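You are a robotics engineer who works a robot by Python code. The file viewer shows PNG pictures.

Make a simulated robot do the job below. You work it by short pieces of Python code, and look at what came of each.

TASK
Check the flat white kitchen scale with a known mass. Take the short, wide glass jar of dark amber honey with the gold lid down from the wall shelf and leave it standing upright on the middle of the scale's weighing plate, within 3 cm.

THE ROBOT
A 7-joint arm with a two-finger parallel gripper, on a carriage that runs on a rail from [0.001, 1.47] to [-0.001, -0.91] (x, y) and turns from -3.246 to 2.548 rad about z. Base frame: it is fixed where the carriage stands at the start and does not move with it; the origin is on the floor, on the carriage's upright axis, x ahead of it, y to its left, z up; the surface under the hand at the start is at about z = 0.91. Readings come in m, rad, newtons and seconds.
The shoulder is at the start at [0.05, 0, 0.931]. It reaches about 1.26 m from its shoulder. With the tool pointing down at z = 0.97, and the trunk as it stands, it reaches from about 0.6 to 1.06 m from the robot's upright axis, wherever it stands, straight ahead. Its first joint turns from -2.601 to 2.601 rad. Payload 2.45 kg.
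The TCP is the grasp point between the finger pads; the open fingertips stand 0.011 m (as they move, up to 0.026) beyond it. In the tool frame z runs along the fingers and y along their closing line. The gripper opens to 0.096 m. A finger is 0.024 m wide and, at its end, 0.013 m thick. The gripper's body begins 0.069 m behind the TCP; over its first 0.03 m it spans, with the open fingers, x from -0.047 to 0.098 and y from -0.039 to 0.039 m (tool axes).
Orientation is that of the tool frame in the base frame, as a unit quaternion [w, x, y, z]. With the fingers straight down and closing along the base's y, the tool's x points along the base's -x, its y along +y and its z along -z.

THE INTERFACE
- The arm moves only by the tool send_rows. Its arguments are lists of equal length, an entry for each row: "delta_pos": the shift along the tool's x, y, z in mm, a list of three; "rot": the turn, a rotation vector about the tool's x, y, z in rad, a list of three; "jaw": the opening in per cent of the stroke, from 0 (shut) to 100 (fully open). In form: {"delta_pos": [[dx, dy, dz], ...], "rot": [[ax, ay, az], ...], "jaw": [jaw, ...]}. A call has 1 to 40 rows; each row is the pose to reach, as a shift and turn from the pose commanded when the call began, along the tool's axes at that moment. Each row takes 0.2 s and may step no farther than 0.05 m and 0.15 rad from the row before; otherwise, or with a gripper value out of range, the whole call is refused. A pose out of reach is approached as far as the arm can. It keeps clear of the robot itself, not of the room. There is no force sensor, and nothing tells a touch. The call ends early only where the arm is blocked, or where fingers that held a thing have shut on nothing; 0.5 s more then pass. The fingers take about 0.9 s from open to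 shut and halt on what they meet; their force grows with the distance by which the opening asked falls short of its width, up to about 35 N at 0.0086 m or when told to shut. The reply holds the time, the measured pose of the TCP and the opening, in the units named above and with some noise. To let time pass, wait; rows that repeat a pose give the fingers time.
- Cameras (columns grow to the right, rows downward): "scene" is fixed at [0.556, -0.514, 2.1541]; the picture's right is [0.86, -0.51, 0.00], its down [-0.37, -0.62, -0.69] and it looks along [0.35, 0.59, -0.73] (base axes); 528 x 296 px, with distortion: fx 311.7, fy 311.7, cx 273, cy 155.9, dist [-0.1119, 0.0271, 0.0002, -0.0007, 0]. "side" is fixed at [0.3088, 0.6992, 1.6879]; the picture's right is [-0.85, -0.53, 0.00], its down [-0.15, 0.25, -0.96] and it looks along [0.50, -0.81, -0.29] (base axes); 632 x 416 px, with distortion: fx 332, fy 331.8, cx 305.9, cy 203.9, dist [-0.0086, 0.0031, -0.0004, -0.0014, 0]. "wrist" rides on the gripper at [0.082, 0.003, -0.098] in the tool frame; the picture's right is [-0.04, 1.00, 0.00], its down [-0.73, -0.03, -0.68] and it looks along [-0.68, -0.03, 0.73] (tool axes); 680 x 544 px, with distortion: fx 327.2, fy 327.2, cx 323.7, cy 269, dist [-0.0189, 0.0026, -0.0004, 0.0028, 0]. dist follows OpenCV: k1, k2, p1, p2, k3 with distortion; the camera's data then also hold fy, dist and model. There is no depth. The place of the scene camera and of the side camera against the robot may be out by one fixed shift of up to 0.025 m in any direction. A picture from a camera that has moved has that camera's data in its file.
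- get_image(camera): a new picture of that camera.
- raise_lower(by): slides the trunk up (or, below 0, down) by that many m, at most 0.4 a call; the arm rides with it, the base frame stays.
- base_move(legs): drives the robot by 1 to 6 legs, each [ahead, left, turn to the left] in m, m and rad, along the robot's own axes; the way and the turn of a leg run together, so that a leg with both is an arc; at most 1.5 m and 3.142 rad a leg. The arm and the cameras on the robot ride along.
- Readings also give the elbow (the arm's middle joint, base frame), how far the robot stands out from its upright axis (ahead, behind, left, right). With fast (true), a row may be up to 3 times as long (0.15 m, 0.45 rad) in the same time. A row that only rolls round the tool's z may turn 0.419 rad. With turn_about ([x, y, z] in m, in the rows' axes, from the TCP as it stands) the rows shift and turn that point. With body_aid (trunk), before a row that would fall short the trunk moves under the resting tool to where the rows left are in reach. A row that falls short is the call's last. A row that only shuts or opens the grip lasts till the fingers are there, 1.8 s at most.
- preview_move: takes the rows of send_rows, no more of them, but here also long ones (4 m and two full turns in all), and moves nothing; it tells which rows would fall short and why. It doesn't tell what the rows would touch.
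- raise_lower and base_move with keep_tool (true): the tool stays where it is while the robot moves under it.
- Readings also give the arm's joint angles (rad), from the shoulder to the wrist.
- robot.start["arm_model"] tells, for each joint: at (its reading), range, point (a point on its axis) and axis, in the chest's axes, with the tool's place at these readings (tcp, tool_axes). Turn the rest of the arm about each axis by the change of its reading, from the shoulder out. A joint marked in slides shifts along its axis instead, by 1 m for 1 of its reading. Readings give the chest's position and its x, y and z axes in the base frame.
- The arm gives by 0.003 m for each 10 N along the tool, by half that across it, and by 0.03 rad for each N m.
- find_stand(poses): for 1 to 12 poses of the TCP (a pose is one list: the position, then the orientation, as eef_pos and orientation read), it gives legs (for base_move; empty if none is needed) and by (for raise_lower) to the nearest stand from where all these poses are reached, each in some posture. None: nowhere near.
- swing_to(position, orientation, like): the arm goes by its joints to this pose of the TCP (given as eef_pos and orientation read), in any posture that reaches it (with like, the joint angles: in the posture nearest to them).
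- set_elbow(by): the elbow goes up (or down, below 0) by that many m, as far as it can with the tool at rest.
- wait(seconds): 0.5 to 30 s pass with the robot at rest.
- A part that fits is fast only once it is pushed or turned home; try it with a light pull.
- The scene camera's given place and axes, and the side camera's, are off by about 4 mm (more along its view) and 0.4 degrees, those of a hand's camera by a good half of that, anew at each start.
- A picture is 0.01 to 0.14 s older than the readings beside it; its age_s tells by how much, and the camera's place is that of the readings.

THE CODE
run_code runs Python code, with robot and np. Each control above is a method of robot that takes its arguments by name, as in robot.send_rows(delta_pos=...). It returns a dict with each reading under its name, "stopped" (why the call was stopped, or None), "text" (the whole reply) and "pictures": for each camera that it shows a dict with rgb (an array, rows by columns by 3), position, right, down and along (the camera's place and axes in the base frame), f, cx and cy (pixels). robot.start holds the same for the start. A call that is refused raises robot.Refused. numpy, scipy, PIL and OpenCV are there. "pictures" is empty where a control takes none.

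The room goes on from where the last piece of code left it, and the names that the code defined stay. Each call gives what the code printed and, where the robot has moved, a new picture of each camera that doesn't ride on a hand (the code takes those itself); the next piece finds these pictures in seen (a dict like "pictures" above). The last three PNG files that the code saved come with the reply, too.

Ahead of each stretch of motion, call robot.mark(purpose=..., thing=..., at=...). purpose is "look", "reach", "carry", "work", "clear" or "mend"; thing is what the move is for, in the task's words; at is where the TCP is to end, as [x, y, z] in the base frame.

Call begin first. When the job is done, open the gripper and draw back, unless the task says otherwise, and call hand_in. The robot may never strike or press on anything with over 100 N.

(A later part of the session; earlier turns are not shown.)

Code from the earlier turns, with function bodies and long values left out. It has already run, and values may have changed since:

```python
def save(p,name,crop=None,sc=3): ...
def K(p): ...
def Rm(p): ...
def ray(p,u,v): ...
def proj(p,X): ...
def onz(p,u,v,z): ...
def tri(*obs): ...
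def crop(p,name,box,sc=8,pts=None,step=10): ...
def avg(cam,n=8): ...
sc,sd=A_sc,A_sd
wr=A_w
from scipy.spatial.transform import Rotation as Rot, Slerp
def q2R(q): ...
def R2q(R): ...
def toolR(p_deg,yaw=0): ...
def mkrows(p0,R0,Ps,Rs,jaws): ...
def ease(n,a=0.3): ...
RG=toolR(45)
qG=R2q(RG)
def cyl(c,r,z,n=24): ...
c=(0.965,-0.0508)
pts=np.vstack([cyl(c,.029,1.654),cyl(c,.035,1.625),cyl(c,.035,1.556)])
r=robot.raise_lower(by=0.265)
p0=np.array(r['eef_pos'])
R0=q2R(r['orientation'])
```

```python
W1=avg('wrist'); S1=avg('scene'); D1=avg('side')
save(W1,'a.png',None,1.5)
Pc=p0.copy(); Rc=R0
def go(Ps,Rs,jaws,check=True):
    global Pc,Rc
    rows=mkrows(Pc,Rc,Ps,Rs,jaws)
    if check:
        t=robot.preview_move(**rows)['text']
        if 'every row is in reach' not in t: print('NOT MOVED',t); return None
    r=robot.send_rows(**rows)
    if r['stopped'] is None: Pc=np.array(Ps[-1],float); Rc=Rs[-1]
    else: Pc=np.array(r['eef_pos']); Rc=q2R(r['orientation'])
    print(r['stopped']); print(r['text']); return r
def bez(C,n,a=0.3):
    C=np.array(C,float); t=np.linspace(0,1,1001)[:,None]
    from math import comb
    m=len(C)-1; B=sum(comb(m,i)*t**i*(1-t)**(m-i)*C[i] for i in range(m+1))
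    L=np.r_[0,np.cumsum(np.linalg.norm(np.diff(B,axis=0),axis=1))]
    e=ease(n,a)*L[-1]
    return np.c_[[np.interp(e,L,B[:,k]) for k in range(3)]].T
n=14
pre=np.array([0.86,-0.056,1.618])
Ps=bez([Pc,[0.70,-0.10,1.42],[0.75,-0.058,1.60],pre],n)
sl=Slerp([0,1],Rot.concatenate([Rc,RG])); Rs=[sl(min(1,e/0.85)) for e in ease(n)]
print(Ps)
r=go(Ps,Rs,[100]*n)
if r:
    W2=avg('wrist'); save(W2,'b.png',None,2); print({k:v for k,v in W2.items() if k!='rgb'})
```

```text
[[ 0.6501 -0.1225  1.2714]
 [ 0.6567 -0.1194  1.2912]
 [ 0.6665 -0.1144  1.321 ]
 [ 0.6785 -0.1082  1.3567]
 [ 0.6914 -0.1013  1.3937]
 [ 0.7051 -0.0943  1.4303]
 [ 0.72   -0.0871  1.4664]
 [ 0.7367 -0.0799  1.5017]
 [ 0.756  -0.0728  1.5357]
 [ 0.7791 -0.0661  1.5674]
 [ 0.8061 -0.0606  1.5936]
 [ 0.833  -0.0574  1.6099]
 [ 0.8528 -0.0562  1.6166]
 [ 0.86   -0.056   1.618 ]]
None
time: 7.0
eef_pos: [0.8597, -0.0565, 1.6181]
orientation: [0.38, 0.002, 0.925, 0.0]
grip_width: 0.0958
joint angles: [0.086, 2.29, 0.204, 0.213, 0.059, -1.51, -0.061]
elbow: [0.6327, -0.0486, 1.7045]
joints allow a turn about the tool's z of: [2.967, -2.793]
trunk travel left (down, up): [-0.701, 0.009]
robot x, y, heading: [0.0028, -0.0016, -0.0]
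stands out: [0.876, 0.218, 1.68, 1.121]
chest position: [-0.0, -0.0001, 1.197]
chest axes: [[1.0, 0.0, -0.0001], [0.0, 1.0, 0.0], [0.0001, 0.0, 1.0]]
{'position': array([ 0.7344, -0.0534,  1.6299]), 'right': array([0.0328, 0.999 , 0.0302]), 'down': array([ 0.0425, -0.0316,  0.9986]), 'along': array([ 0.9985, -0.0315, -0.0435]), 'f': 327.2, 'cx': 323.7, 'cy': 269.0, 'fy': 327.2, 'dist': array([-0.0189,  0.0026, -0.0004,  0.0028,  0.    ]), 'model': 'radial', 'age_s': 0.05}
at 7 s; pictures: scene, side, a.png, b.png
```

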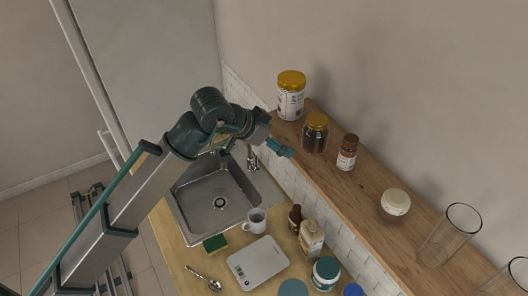

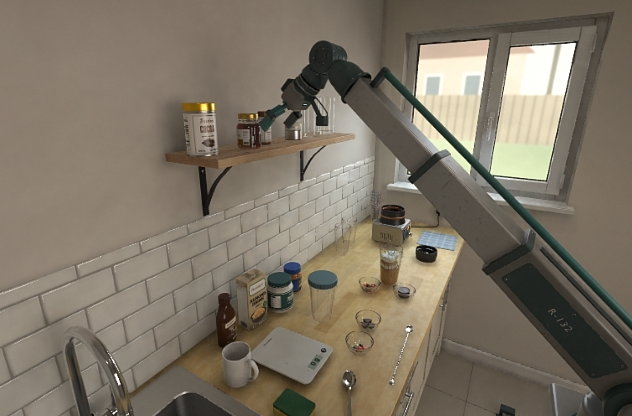

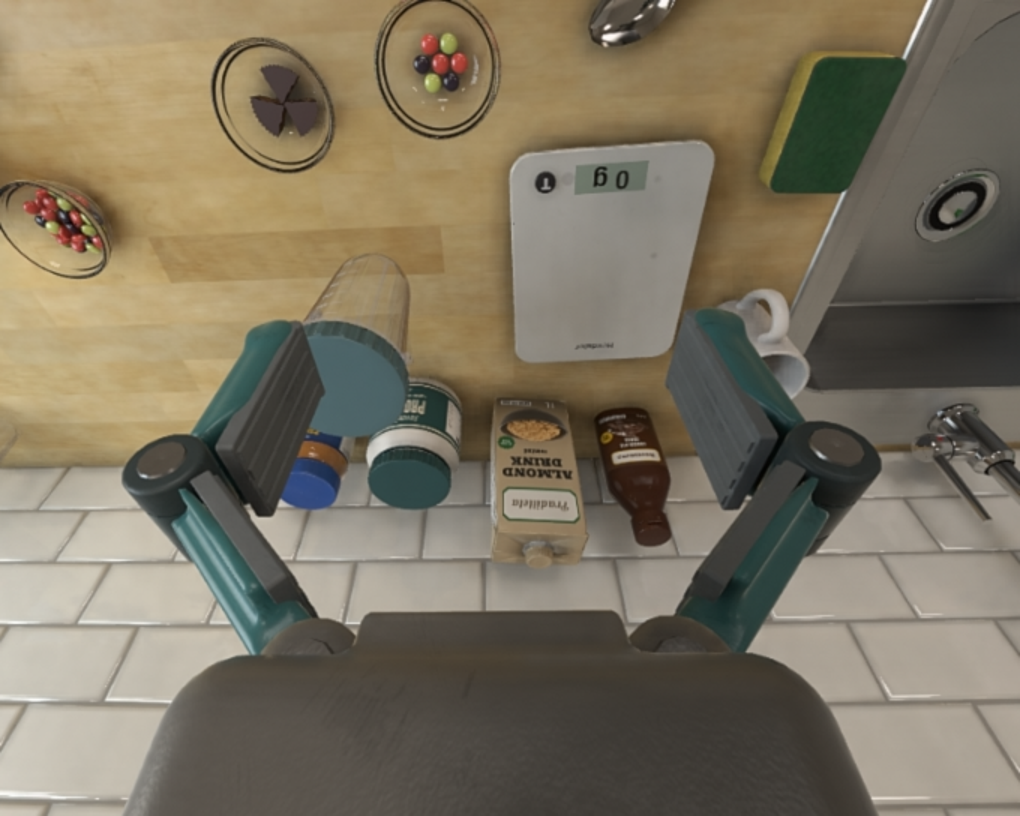

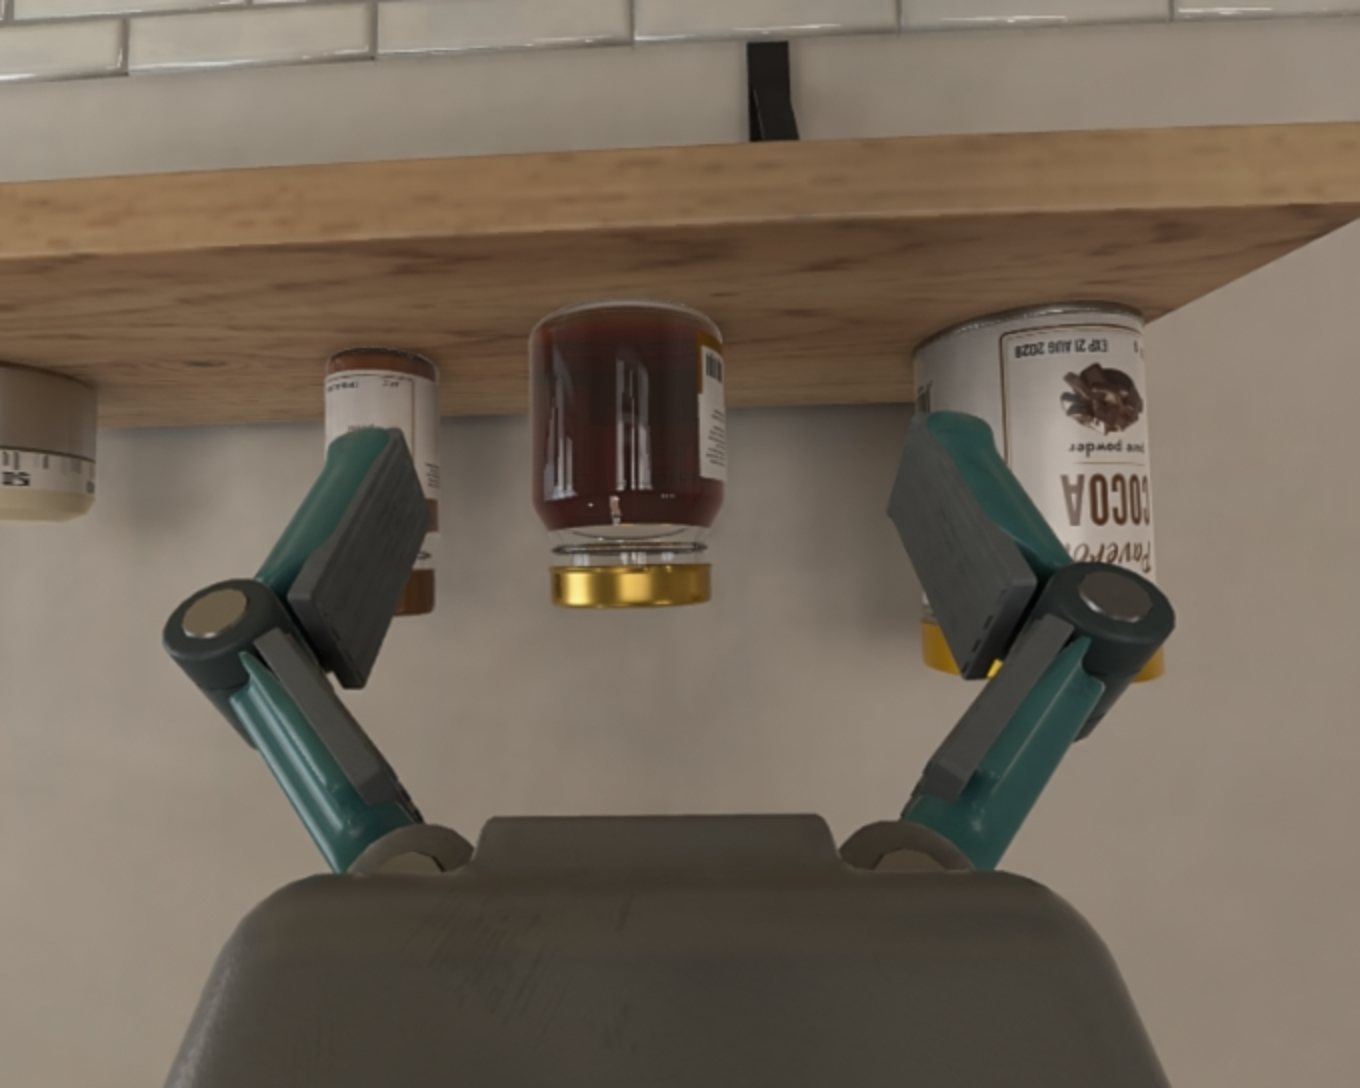

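```python
S2=avg('scene'); D2=avg('side')
crop(W2,'a.png',(240,135,390,320),6)
crop(W1,'b.png',(325,80,490,255),6)
crop(D2,'c.png',(225,70,340,160),9,pts=proj(D2,[W2['position']]+[Pc+RG.apply([dx,dy,0.011]) for dx in(-.012,.012) for dy in (0.048,0.061,-0.048,-0.061)]))
```

```text
at 7 s; pictures: a.png, b.png, c.png
```

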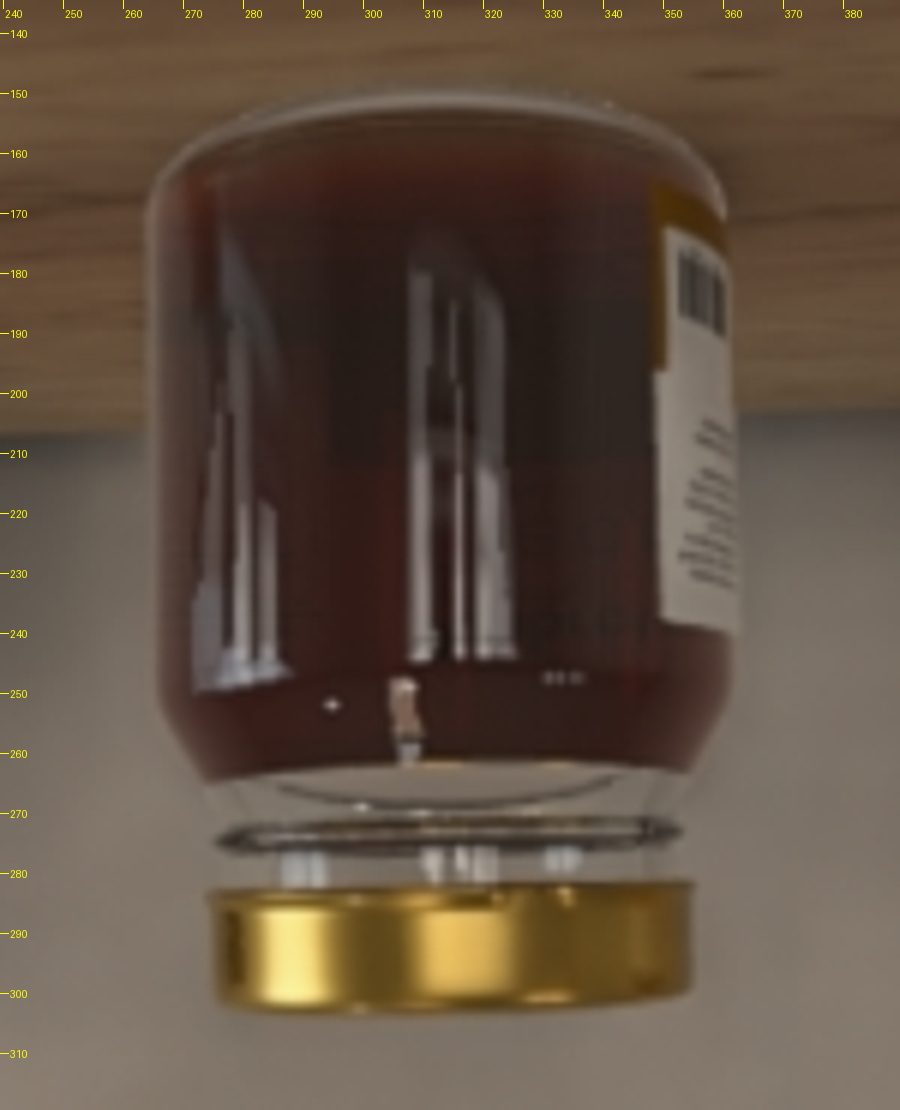

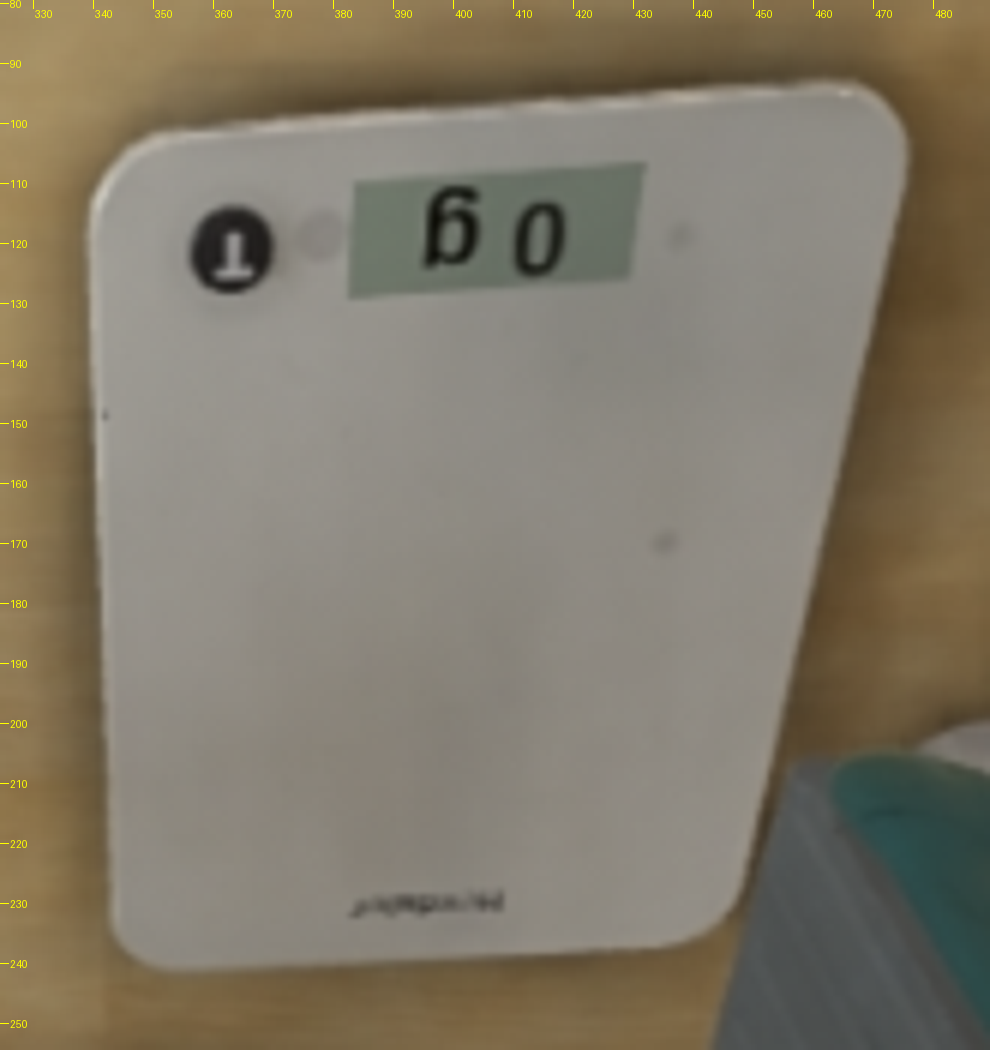

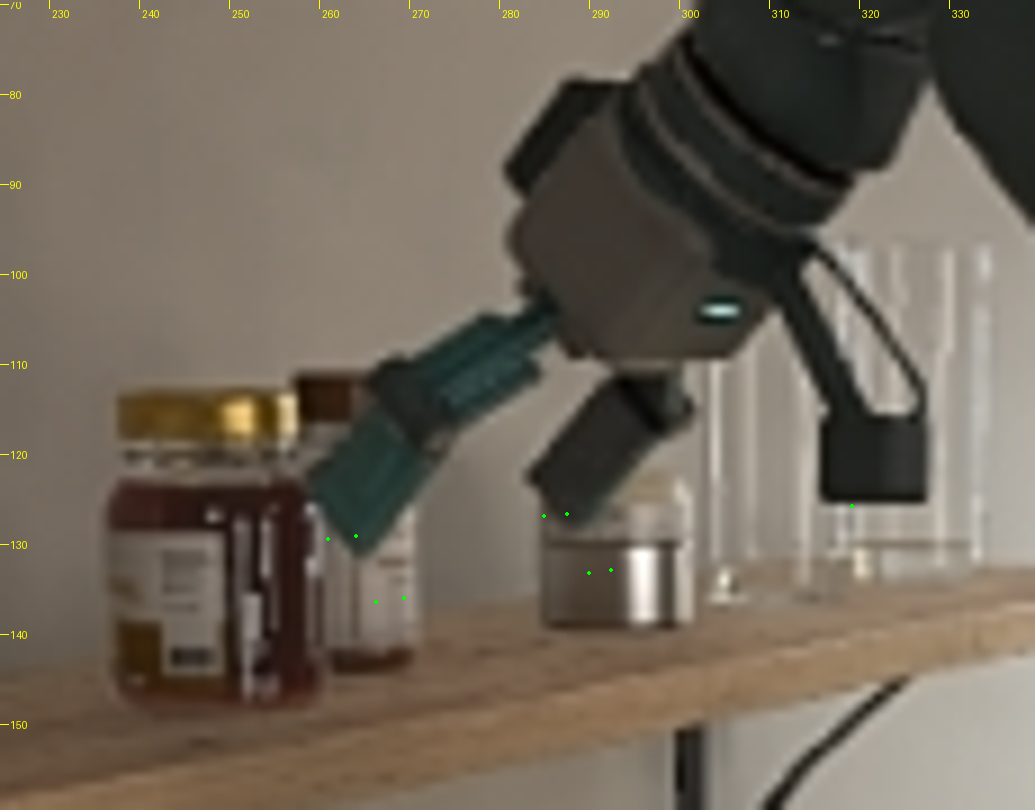

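```python
sdc=dict(sd); dep=0.91
sdc['position']=sd['position']+sd['right']*2.7/332*dep+sd['down']*5.2/332*dep
X,e=tri((W2,315.3,301),(sdc,247.6,113.0)); print('lid top w-side',X,e)
print('lid top w-scene',tri((W2,315.3,301),(sc,317.2,118.7)))
def onx(p,u,v,x):
    o,d=ray(p,u,v); return o+d*(x-o[0])/d[0]
for x in (X[0],0.965):
    L=onx(W2,264.3,210,x);Rr=onx(W2,362,207,x); D=x-W2['position'][0]
    rad=D*np.sin(np.arctan((Rr[1]-L[1])/2/D)); print('x',x,'y',(L[1]+Rr[1])/2,'dia',2*rad)
    print(' bottom',onx(W2,312,149,x-rad+0.003),'shoulder',onx(W2,314,247,x-rad),'top',onx(W2,315,303.5,x-0.028))
print('shelf front top',onx(W2,320,113.5,0.89),'back',onx(W2,400,202,1.087))
print('T',tri((wr,396,258.5),(W1,363,121)))
print('logo',tri((wr,436,383),(W1,396,230.3)))
print('disp',tri((wr,431,269.5),(W1,382.3,129.3)),tri((wr,436,242.5),(W1,383.5,109.7)),tri((wr,530,238.5),(W1,432.3,106.3)))
for z in (0.922,0.926,0.93):
    C=np.array([onz(W1,u,v,z) for u,v in [(338.5,101.7),(479,91.7),(446,236.5),(343.2,242)]]); print(z,C[:,:2].tolist(),C.mean(0))
crop(S2,'a.png',(230,95,345,175),9,pts=proj(S2,[Pc+RG.apply([dx,dy,0.011]) for dx in(-.012,.012) for dy in (0.048,0.061,-0.048,-0.061)]))
print('TCP in wrist',proj(W2,[Pc+RG.apply([dx,dy,0.011]) for dx in(-.012,.012) for dy in (0.048,-0.048)]+[Pc]))
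```

```text
lid top w-side [ 0.9746 -0.0679  1.6428] [0.0001, 0.0001]
lid top w-scene (array([ 0.9611, -0.0608,  1.6478]), [0.0085, 0.0085])
x 0.9746426701216337 y -0.06770491981473425 dia 0.07191148297891999
 bottom [ 0.9417 -0.0652  1.543 ] shoulder [ 0.9387 -0.0655  1.607 ] top [ 0.9466 -0.0664  1.6428]
x 0.965 y -0.06713076026672363 dia 0.0690251567989282
 bottom [ 0.9335 -0.0648  1.5464] shoulder [ 0.9305 -0.065   1.6079] top [ 0.937  -0.0658  1.6422]
shelf front top [ 0.89   -0.0579  1.5471] back [1.087  0.02   1.5447]
T (array([ 0.7087, -0.0775,  0.9369]), [0.0002, 0.0002])
logo (array([ 0.881 , -0.0175,  0.9344]), [0.0002, 0.0002])
disp (array([ 0.7202, -0.0525,  0.9362]), [0.0002, 0.0002]) (array([ 0.6968, -0.0532,  0.9361]), [0.0006, 0.0006]) (array([0.6957, 0.0056, 0.9359]), [0.001, 0.001])
0.922 [[0.689094123622061, -0.10725470245540816], [0.6844478934858778, 0.06446832729088828], [0.9061879589389128, 0.07070752810489167], [0.9109636591221331, -0.10134951580350604]] [ 0.7977 -0.0184  0.922 ]
0.926 [[0.6879727582412328, -0.10736971198287149], [0.6833687857688621, 0.06279148938919762], [0.9030921157471083, 0.06897394440225507], [0.9078243807308448, -0.10151823325868106]] [ 0.7956 -0.0193  0.926 ]
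0.93 [[0.6868513928604046, -0.10748472151033481], [0.6822896780518464, 0.061114651487506944], [0.8999962725553037, 0.06724036069961847], [0.9046851023395568, -0.10168695071385608]] [ 0.7935 -0.0202  0.93  ]
TCP in wrist [[439.2784 253.6813]
 [218.9361 260.9371]
 [451.4532 205.3158]
 [203.0876 214.8119]
 [326.7222 252.2167]]
at 7 s; pictures: a.png
```

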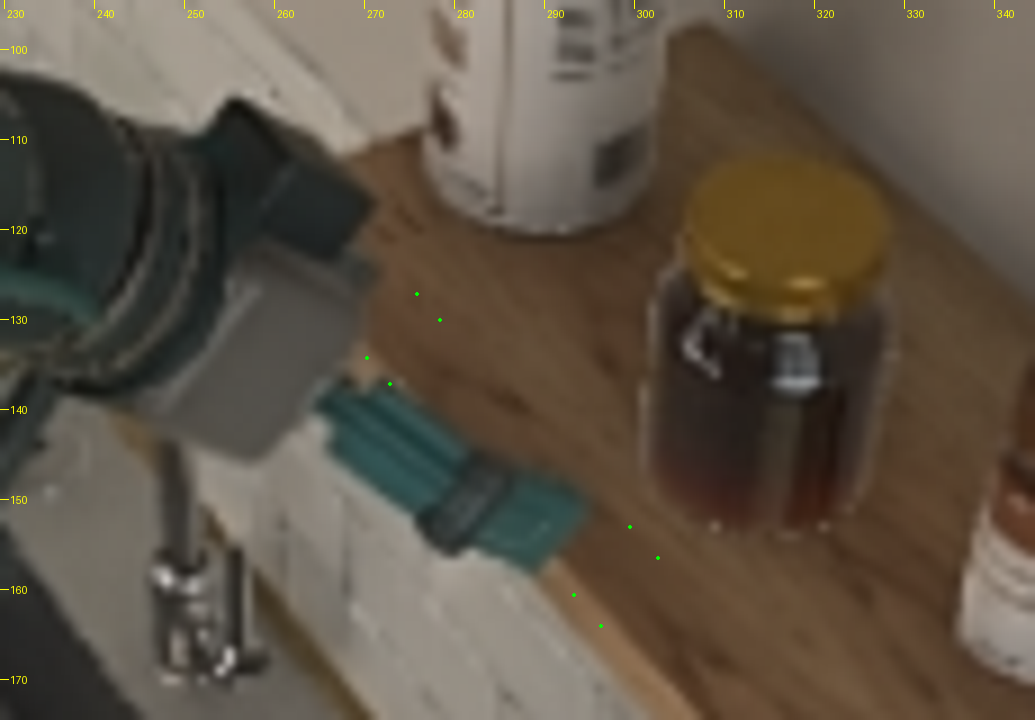

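```python
G=np.array([0.974,-0.0678,1.591])
robot.mark(purpose='reach',thing='honey jar with the gold lid',at=G.tolist())
n=8
Ps=bez([Pc,[0.88,-0.0685,1.612],[0.91,-0.068,1.602],G],n,0.4); print(Ps)
r=go(Ps,[RG]*n,[100]*n)
W3=avg('wrist');S3=avg('scene');D3=avg('side')
save(W3,'a.png',None,2)
crop(S3,'b.png',(260,85,375,185),9)
crop(D3,'c.png',(210,70,325,165),9)
```

```text
[[ 0.8643 -0.0584  1.6167]
 [ 0.8768 -0.063   1.6129]
 [ 0.8954 -0.0662  1.6077]
 [ 0.9157 -0.0675  1.6026]
 [ 0.9362 -0.0678  1.5981]
 [ 0.9553 -0.0679  1.5944]
 [ 0.969  -0.0678  1.5919]
 [ 0.974  -0.0678  1.591 ]]
None
time: 9.0
eef_pos: [0.9729, -0.0704, 1.5905]
orientation: [0.381, 0.002, 0.925, 0.0]
grip_width: 0.0958
joint angles: [0.091, 2.187, 0.241, 0.248, 0.063, -1.408, -0.072]
elbow: [0.7381, -0.0607, 1.6867]
joints allow a turn about the tool's z of: [2.967, -2.793]
trunk travel left (down, up): [-0.701, 0.009]
robot x, y, heading: [0.0028, -0.0016, -0.0]
stands out: [0.99, 0.219, 1.68, 1.121]
chest position: [-0.0001, -0.0001, 1.1971]
chest axes: [[1.0, 0.0, 0.0], [0.0, 1.0, 0.0], [0.0, 0.0, 1.0]]
at 9 s; pictures: scene, side, a.png, b.png, c.png
```

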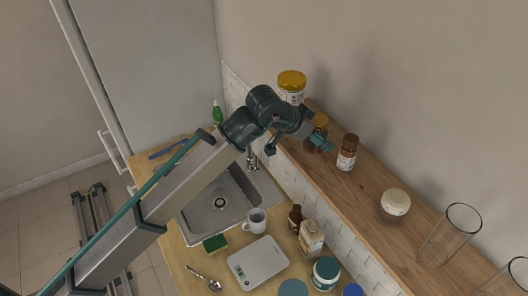

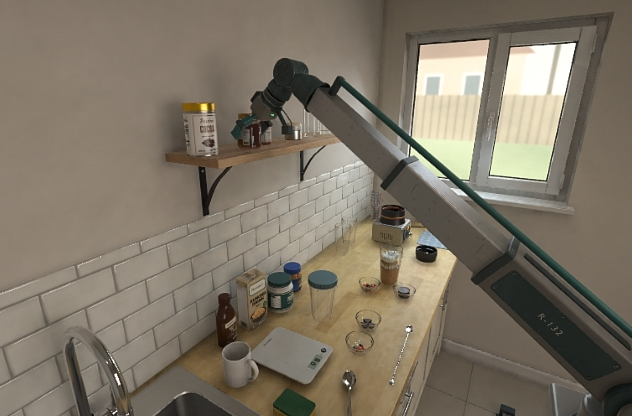

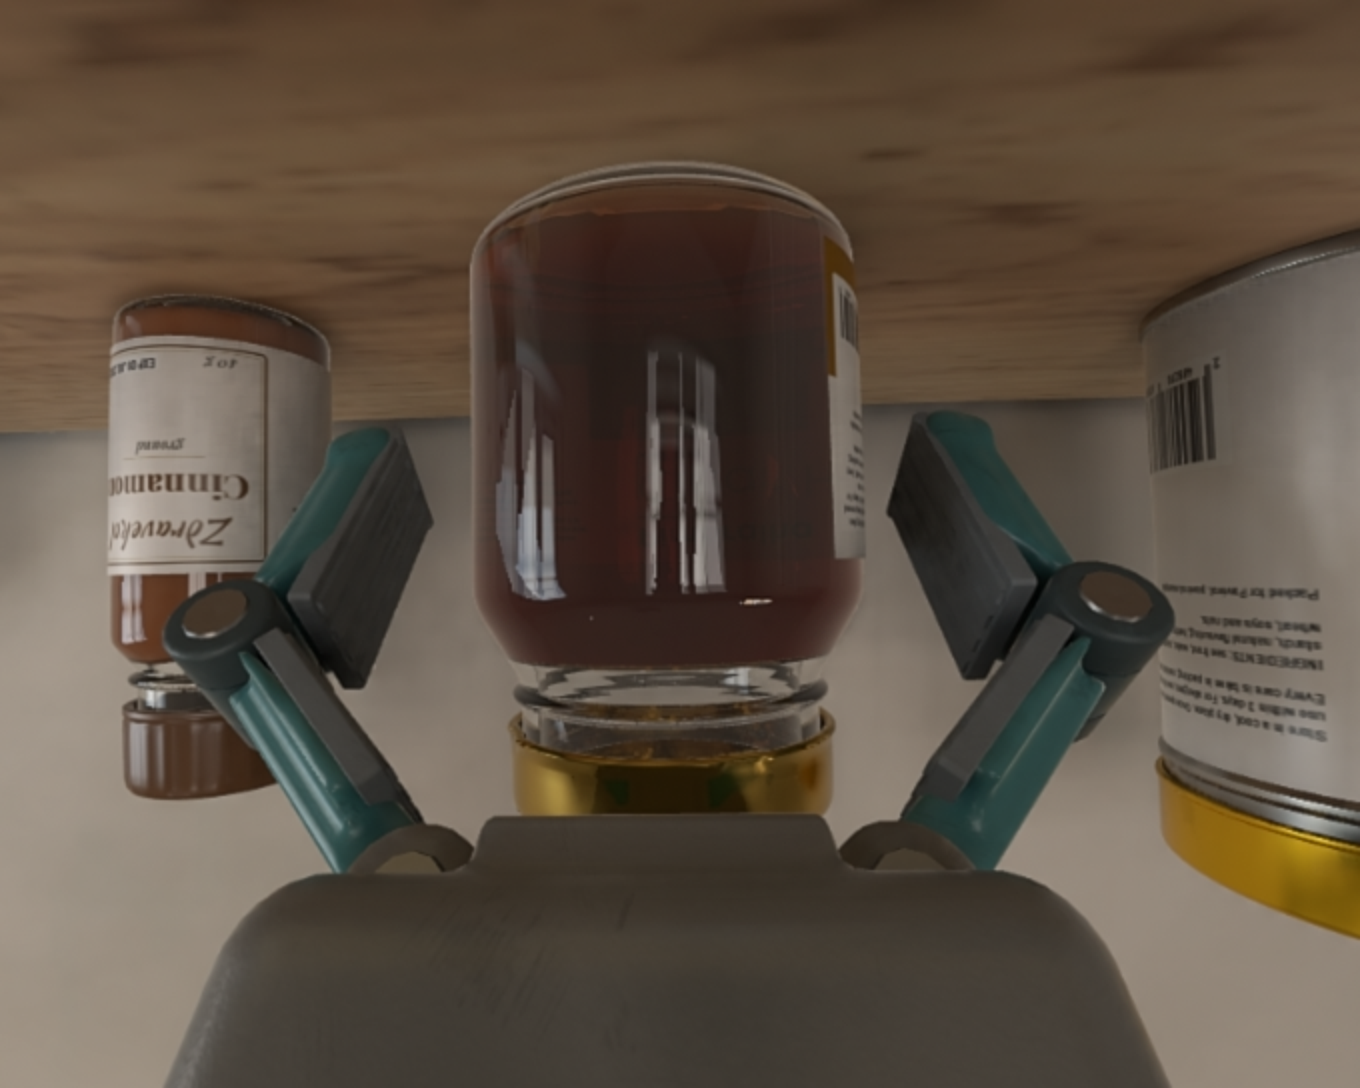

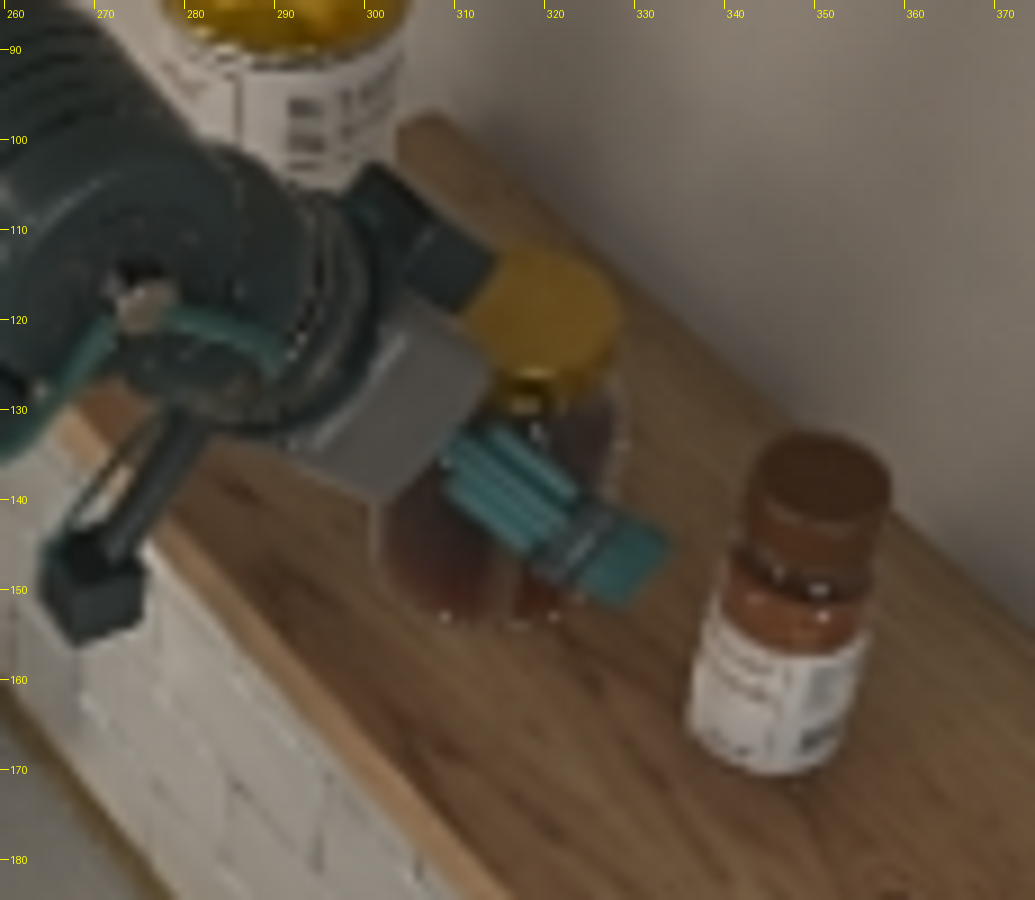

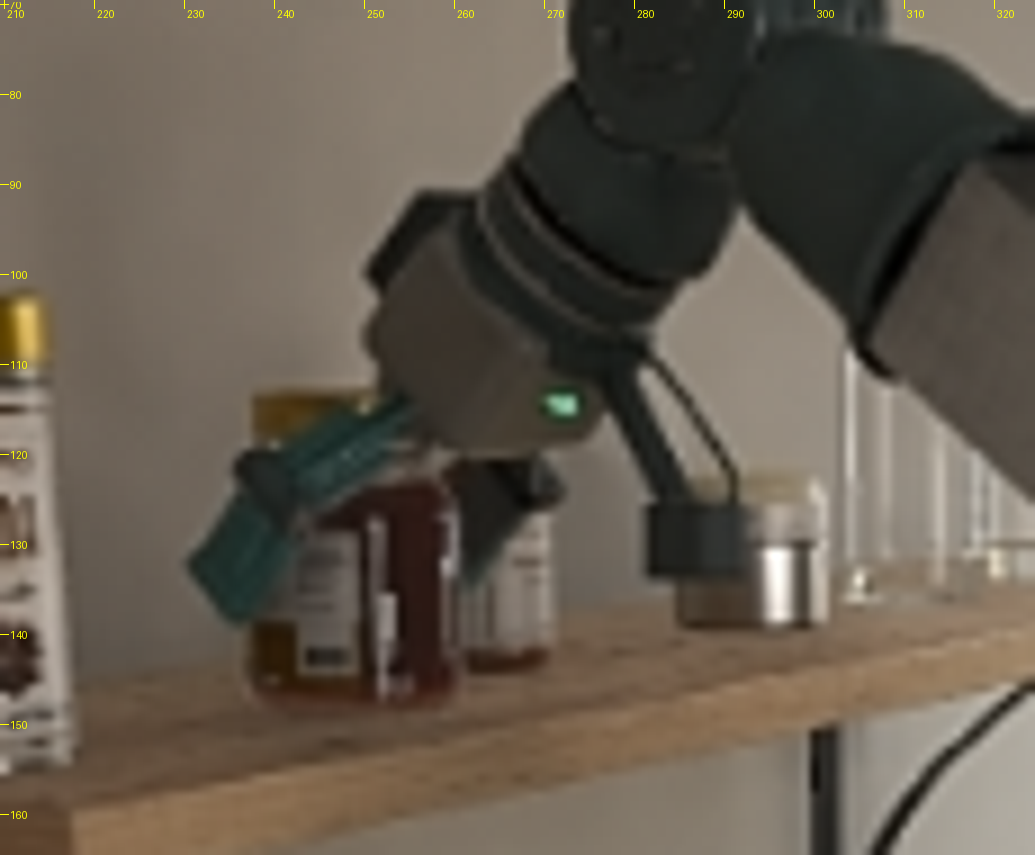

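```python
r=go([Pc],[Rc],[0],check=False)
W4=avg('wrist');D4=avg('side'); rG=r
save(W4,'a.png',None,2)
crop(D4,'c.png',(210,70,325,165),9)
```

```text
None
time: 10.4
eef_pos: [0.9732, -0.0701, 1.5905]
orientation: [0.381, 0.002, 0.925, 0.0]
grip_width: 0.0678
joint angles: [0.089, 2.187, 0.241, 0.248, 0.063, -1.407, -0.07]
elbow: [0.7381, -0.0607, 1.6867]
joints allow a turn about the tool's z of: [2.967, -2.793]
trunk travel left (down, up): [-0.701, 0.009]
robot x, y, heading: [0.0028, -0.0016, -0.0]
stands out: [0.997, 0.219, 1.68, 1.121]
chest position: [-0.0001, -0.0001, 1.197]
chest axes: [[1.0, 0.0, 0.0], [0.0, 1.0, 0.0], [0.0, 0.0, 1.0]]
at 10 s; pictures: scene, side, a.png, c.png
```

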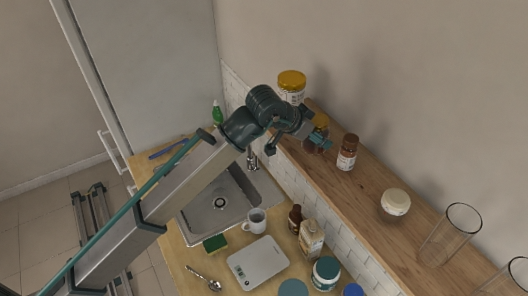

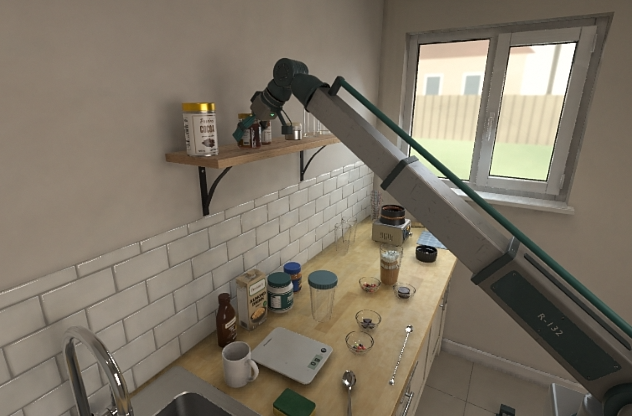

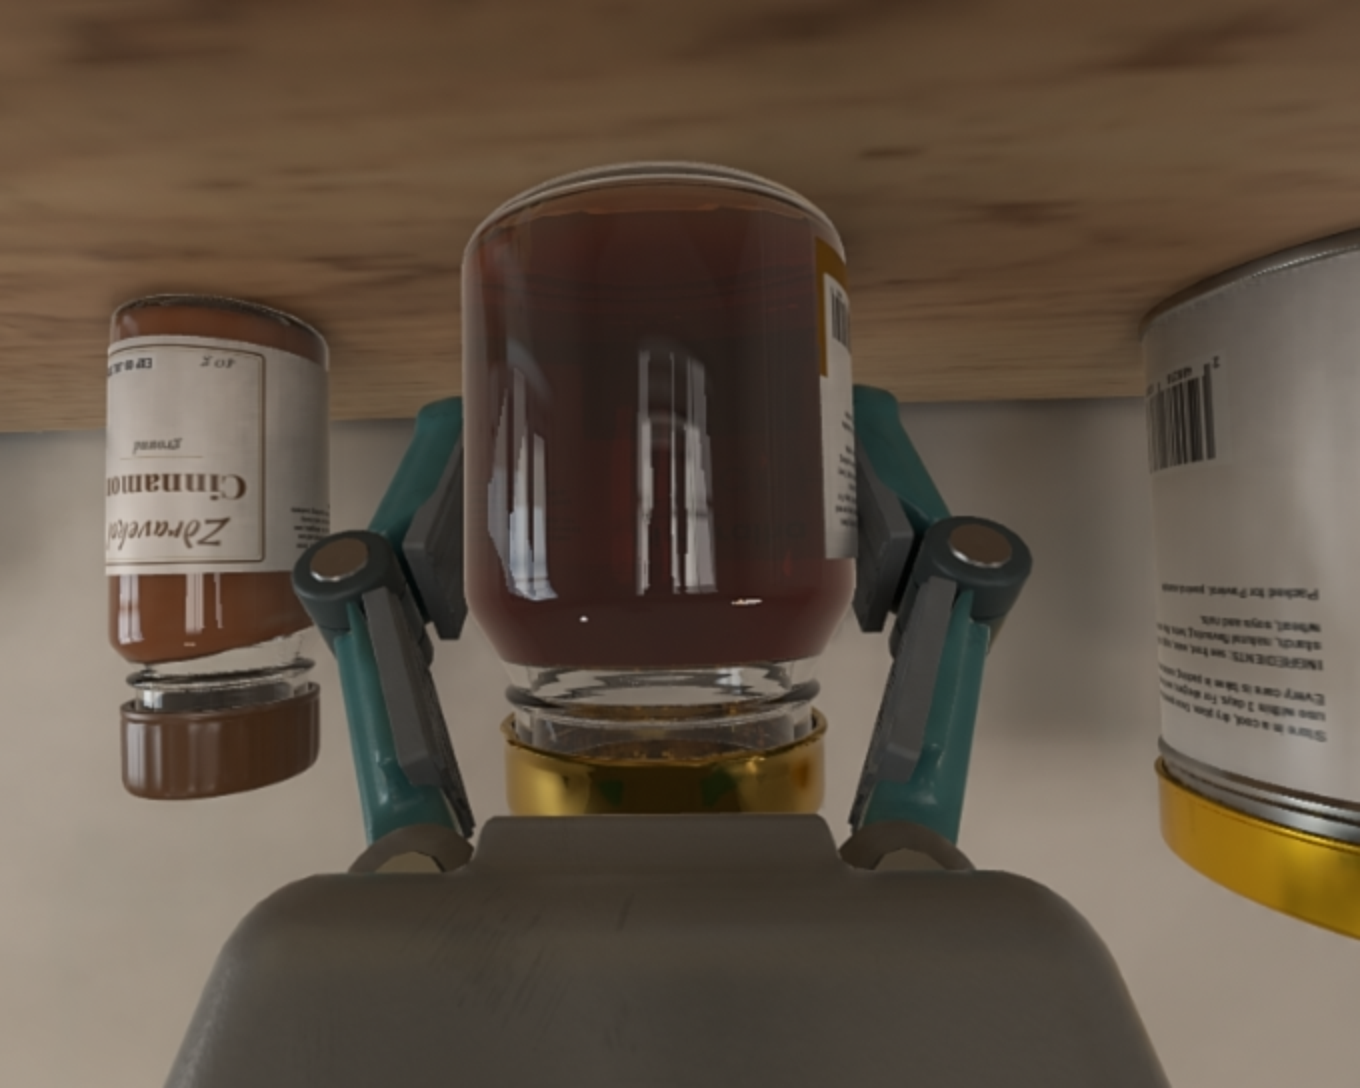

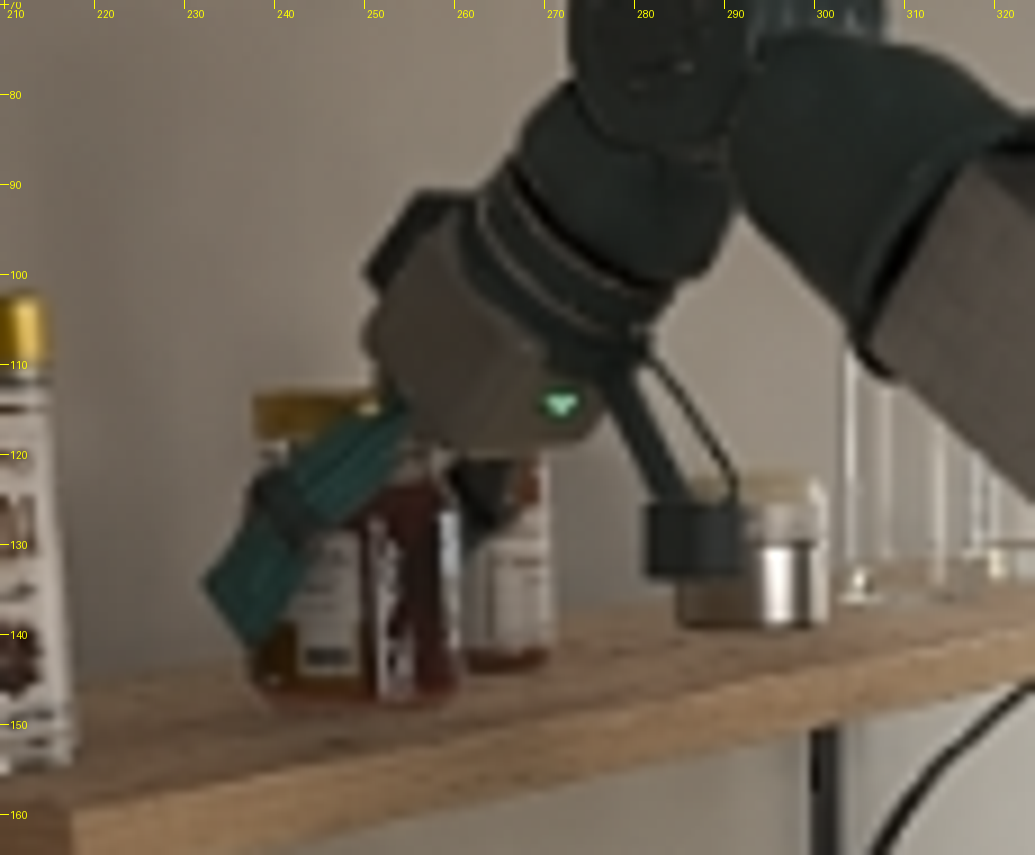

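```python
print('base edge',tri((W2,312,149),(W3,335,80)), onx(W4,331,80,0.970-0.032))
PL=np.array([0.803,-0.021,0.980])
robot.mark(purpose='carry',thing='honey jar with the gold lid',at=PL.tolist())
n=5
Ps=bez([Pc,[0.974,-0.0678,1.612],[0.955,-0.066,1.618]],n,0.4)
r=go(Ps,[RG]*n,[0]*n)
W5=avg('wrist');D5=avg('side')
save(W5,'a.png',None,2)
crop(D5,'c.png',(210,70,325,165),9)
```

```text
base edge (array([ 0.9436, -0.0647,  1.5424]), [0.0007, 0.0007]) [ 0.938  -0.065   1.5465]
None
time: 11.8
eef_pos: [0.9567, -0.0662, 1.6179]
orientation: [0.381, 0.002, 0.925, 0.0]
grip_width: 0.0678
joint angles: [0.089, 2.222, 0.241, 0.25, 0.061, -1.442, -0.066]
elbow: [0.7226, -0.0595, 1.7106]
joints allow a turn about the tool's z of: [2.967, -2.793]
trunk travel left (down, up): [-0.701, 0.009]
robot x, y, heading: [0.0028, -0.0016, -0.0]
stands out: [0.979, 0.218, 1.68, 1.121]
chest position: [0.0004, -0.0002, 1.197]
chest axes: [[1.0, 0.0, -0.0004], [0.0, 1.0, 0.0001], [0.0004, -0.0001, 1.0]]
at 12 s; pictures: scene, side, a.png, c.png
```

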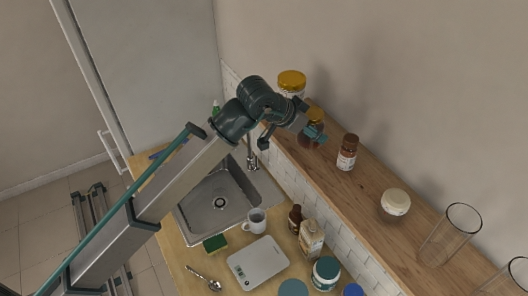

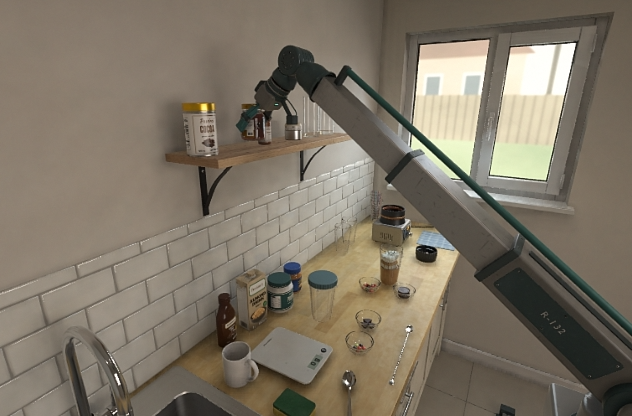

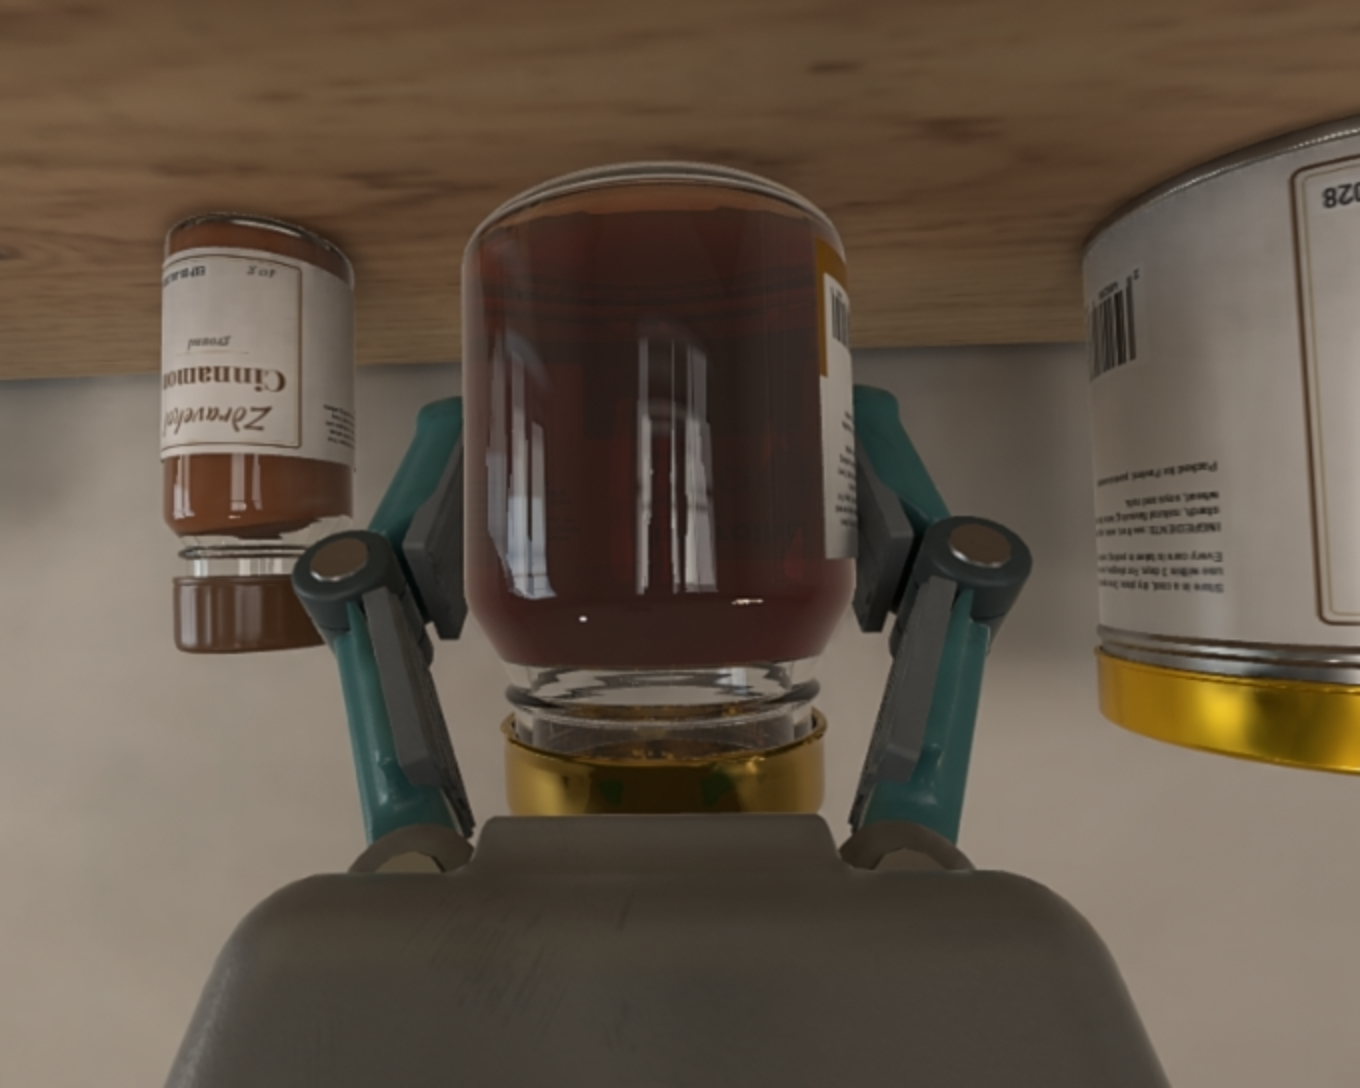

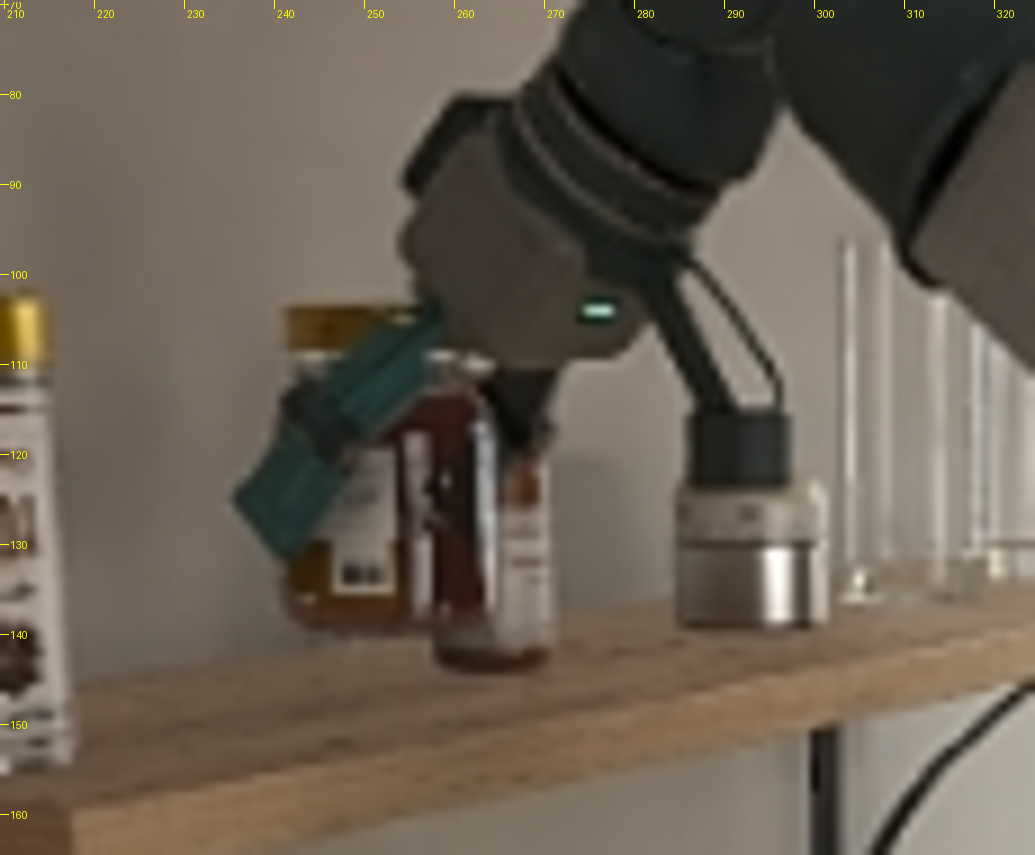

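```python
def dense(C,N=300):
    from math import comb
    C=np.array(C,float); t=np.linspace(0,1,N)[:,None]; m=len(C)-1
    return sum(comb(m,i)*t**i*(1-t)**(m-i)*C[i] for i in range(m+1))
H=np.array([0.803,-0.021,1.005])
B=np.vstack([dense([Pc,[0.865,-0.060,1.620]]),dense([[0.865,-0.060,1.620],[0.818,-0.057,1.621],[0.79,-0.054,1.585],[0.79,-0.050,1.52]]),dense([[0.79,-0.050,1.52],[0.79,-0.04,1.36],[0.803,-0.021,1.2],H])])
L=np.r_[0,np.cumsum(np.linalg.norm(np.diff(B,axis=0),axis=1))]
n=26; e=ease(n,0.33)*L[-1]
Ps=np.array([np.interp(e,L,B[:,k]) for k in range(3)]).T
print(np.linalg.norm(np.diff(Ps,axis=0),axis=1).max())
r=go(Ps,[RG]*n,[0]*n)
W6=avg('wrist');D6=avg('side');S6=avg('scene')
save(W6,'a.png',None,2)
crop(S6,'b.png',(190,195,330,296),8)
crop(D6,'c.png',(215,260,385,400),6)
```

```text
0.0378721005018378
None
time: 17.3
eef_pos: [0.805, -0.0231, 1.0049]
orientation: [0.381, 0.002, 0.925, 0.0]
grip_width: 0.0678
joint angles: [0.037, 1.508, 0.068, 0.075, 0.037, -0.726, -0.049]
elbow: [0.5511, -0.0213, 1.163]
joints allow a turn about the tool's z of: [2.967, -2.967]
trunk travel left (down, up): [-0.701, 0.009]
robot x, y, heading: [0.0028, -0.0016, -0.0]
stands out: [0.828, 0.219, 1.68, 1.121]
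chest position: [0.0003, -0.0001, 1.197]
chest axes: [[1.0, 0.0, -0.0004], [0.0, 1.0, 0.0], [0.0004, 0.0, 1.0]]
at 17 s; pictures: scene, side, a.png, b.png, c.png
```

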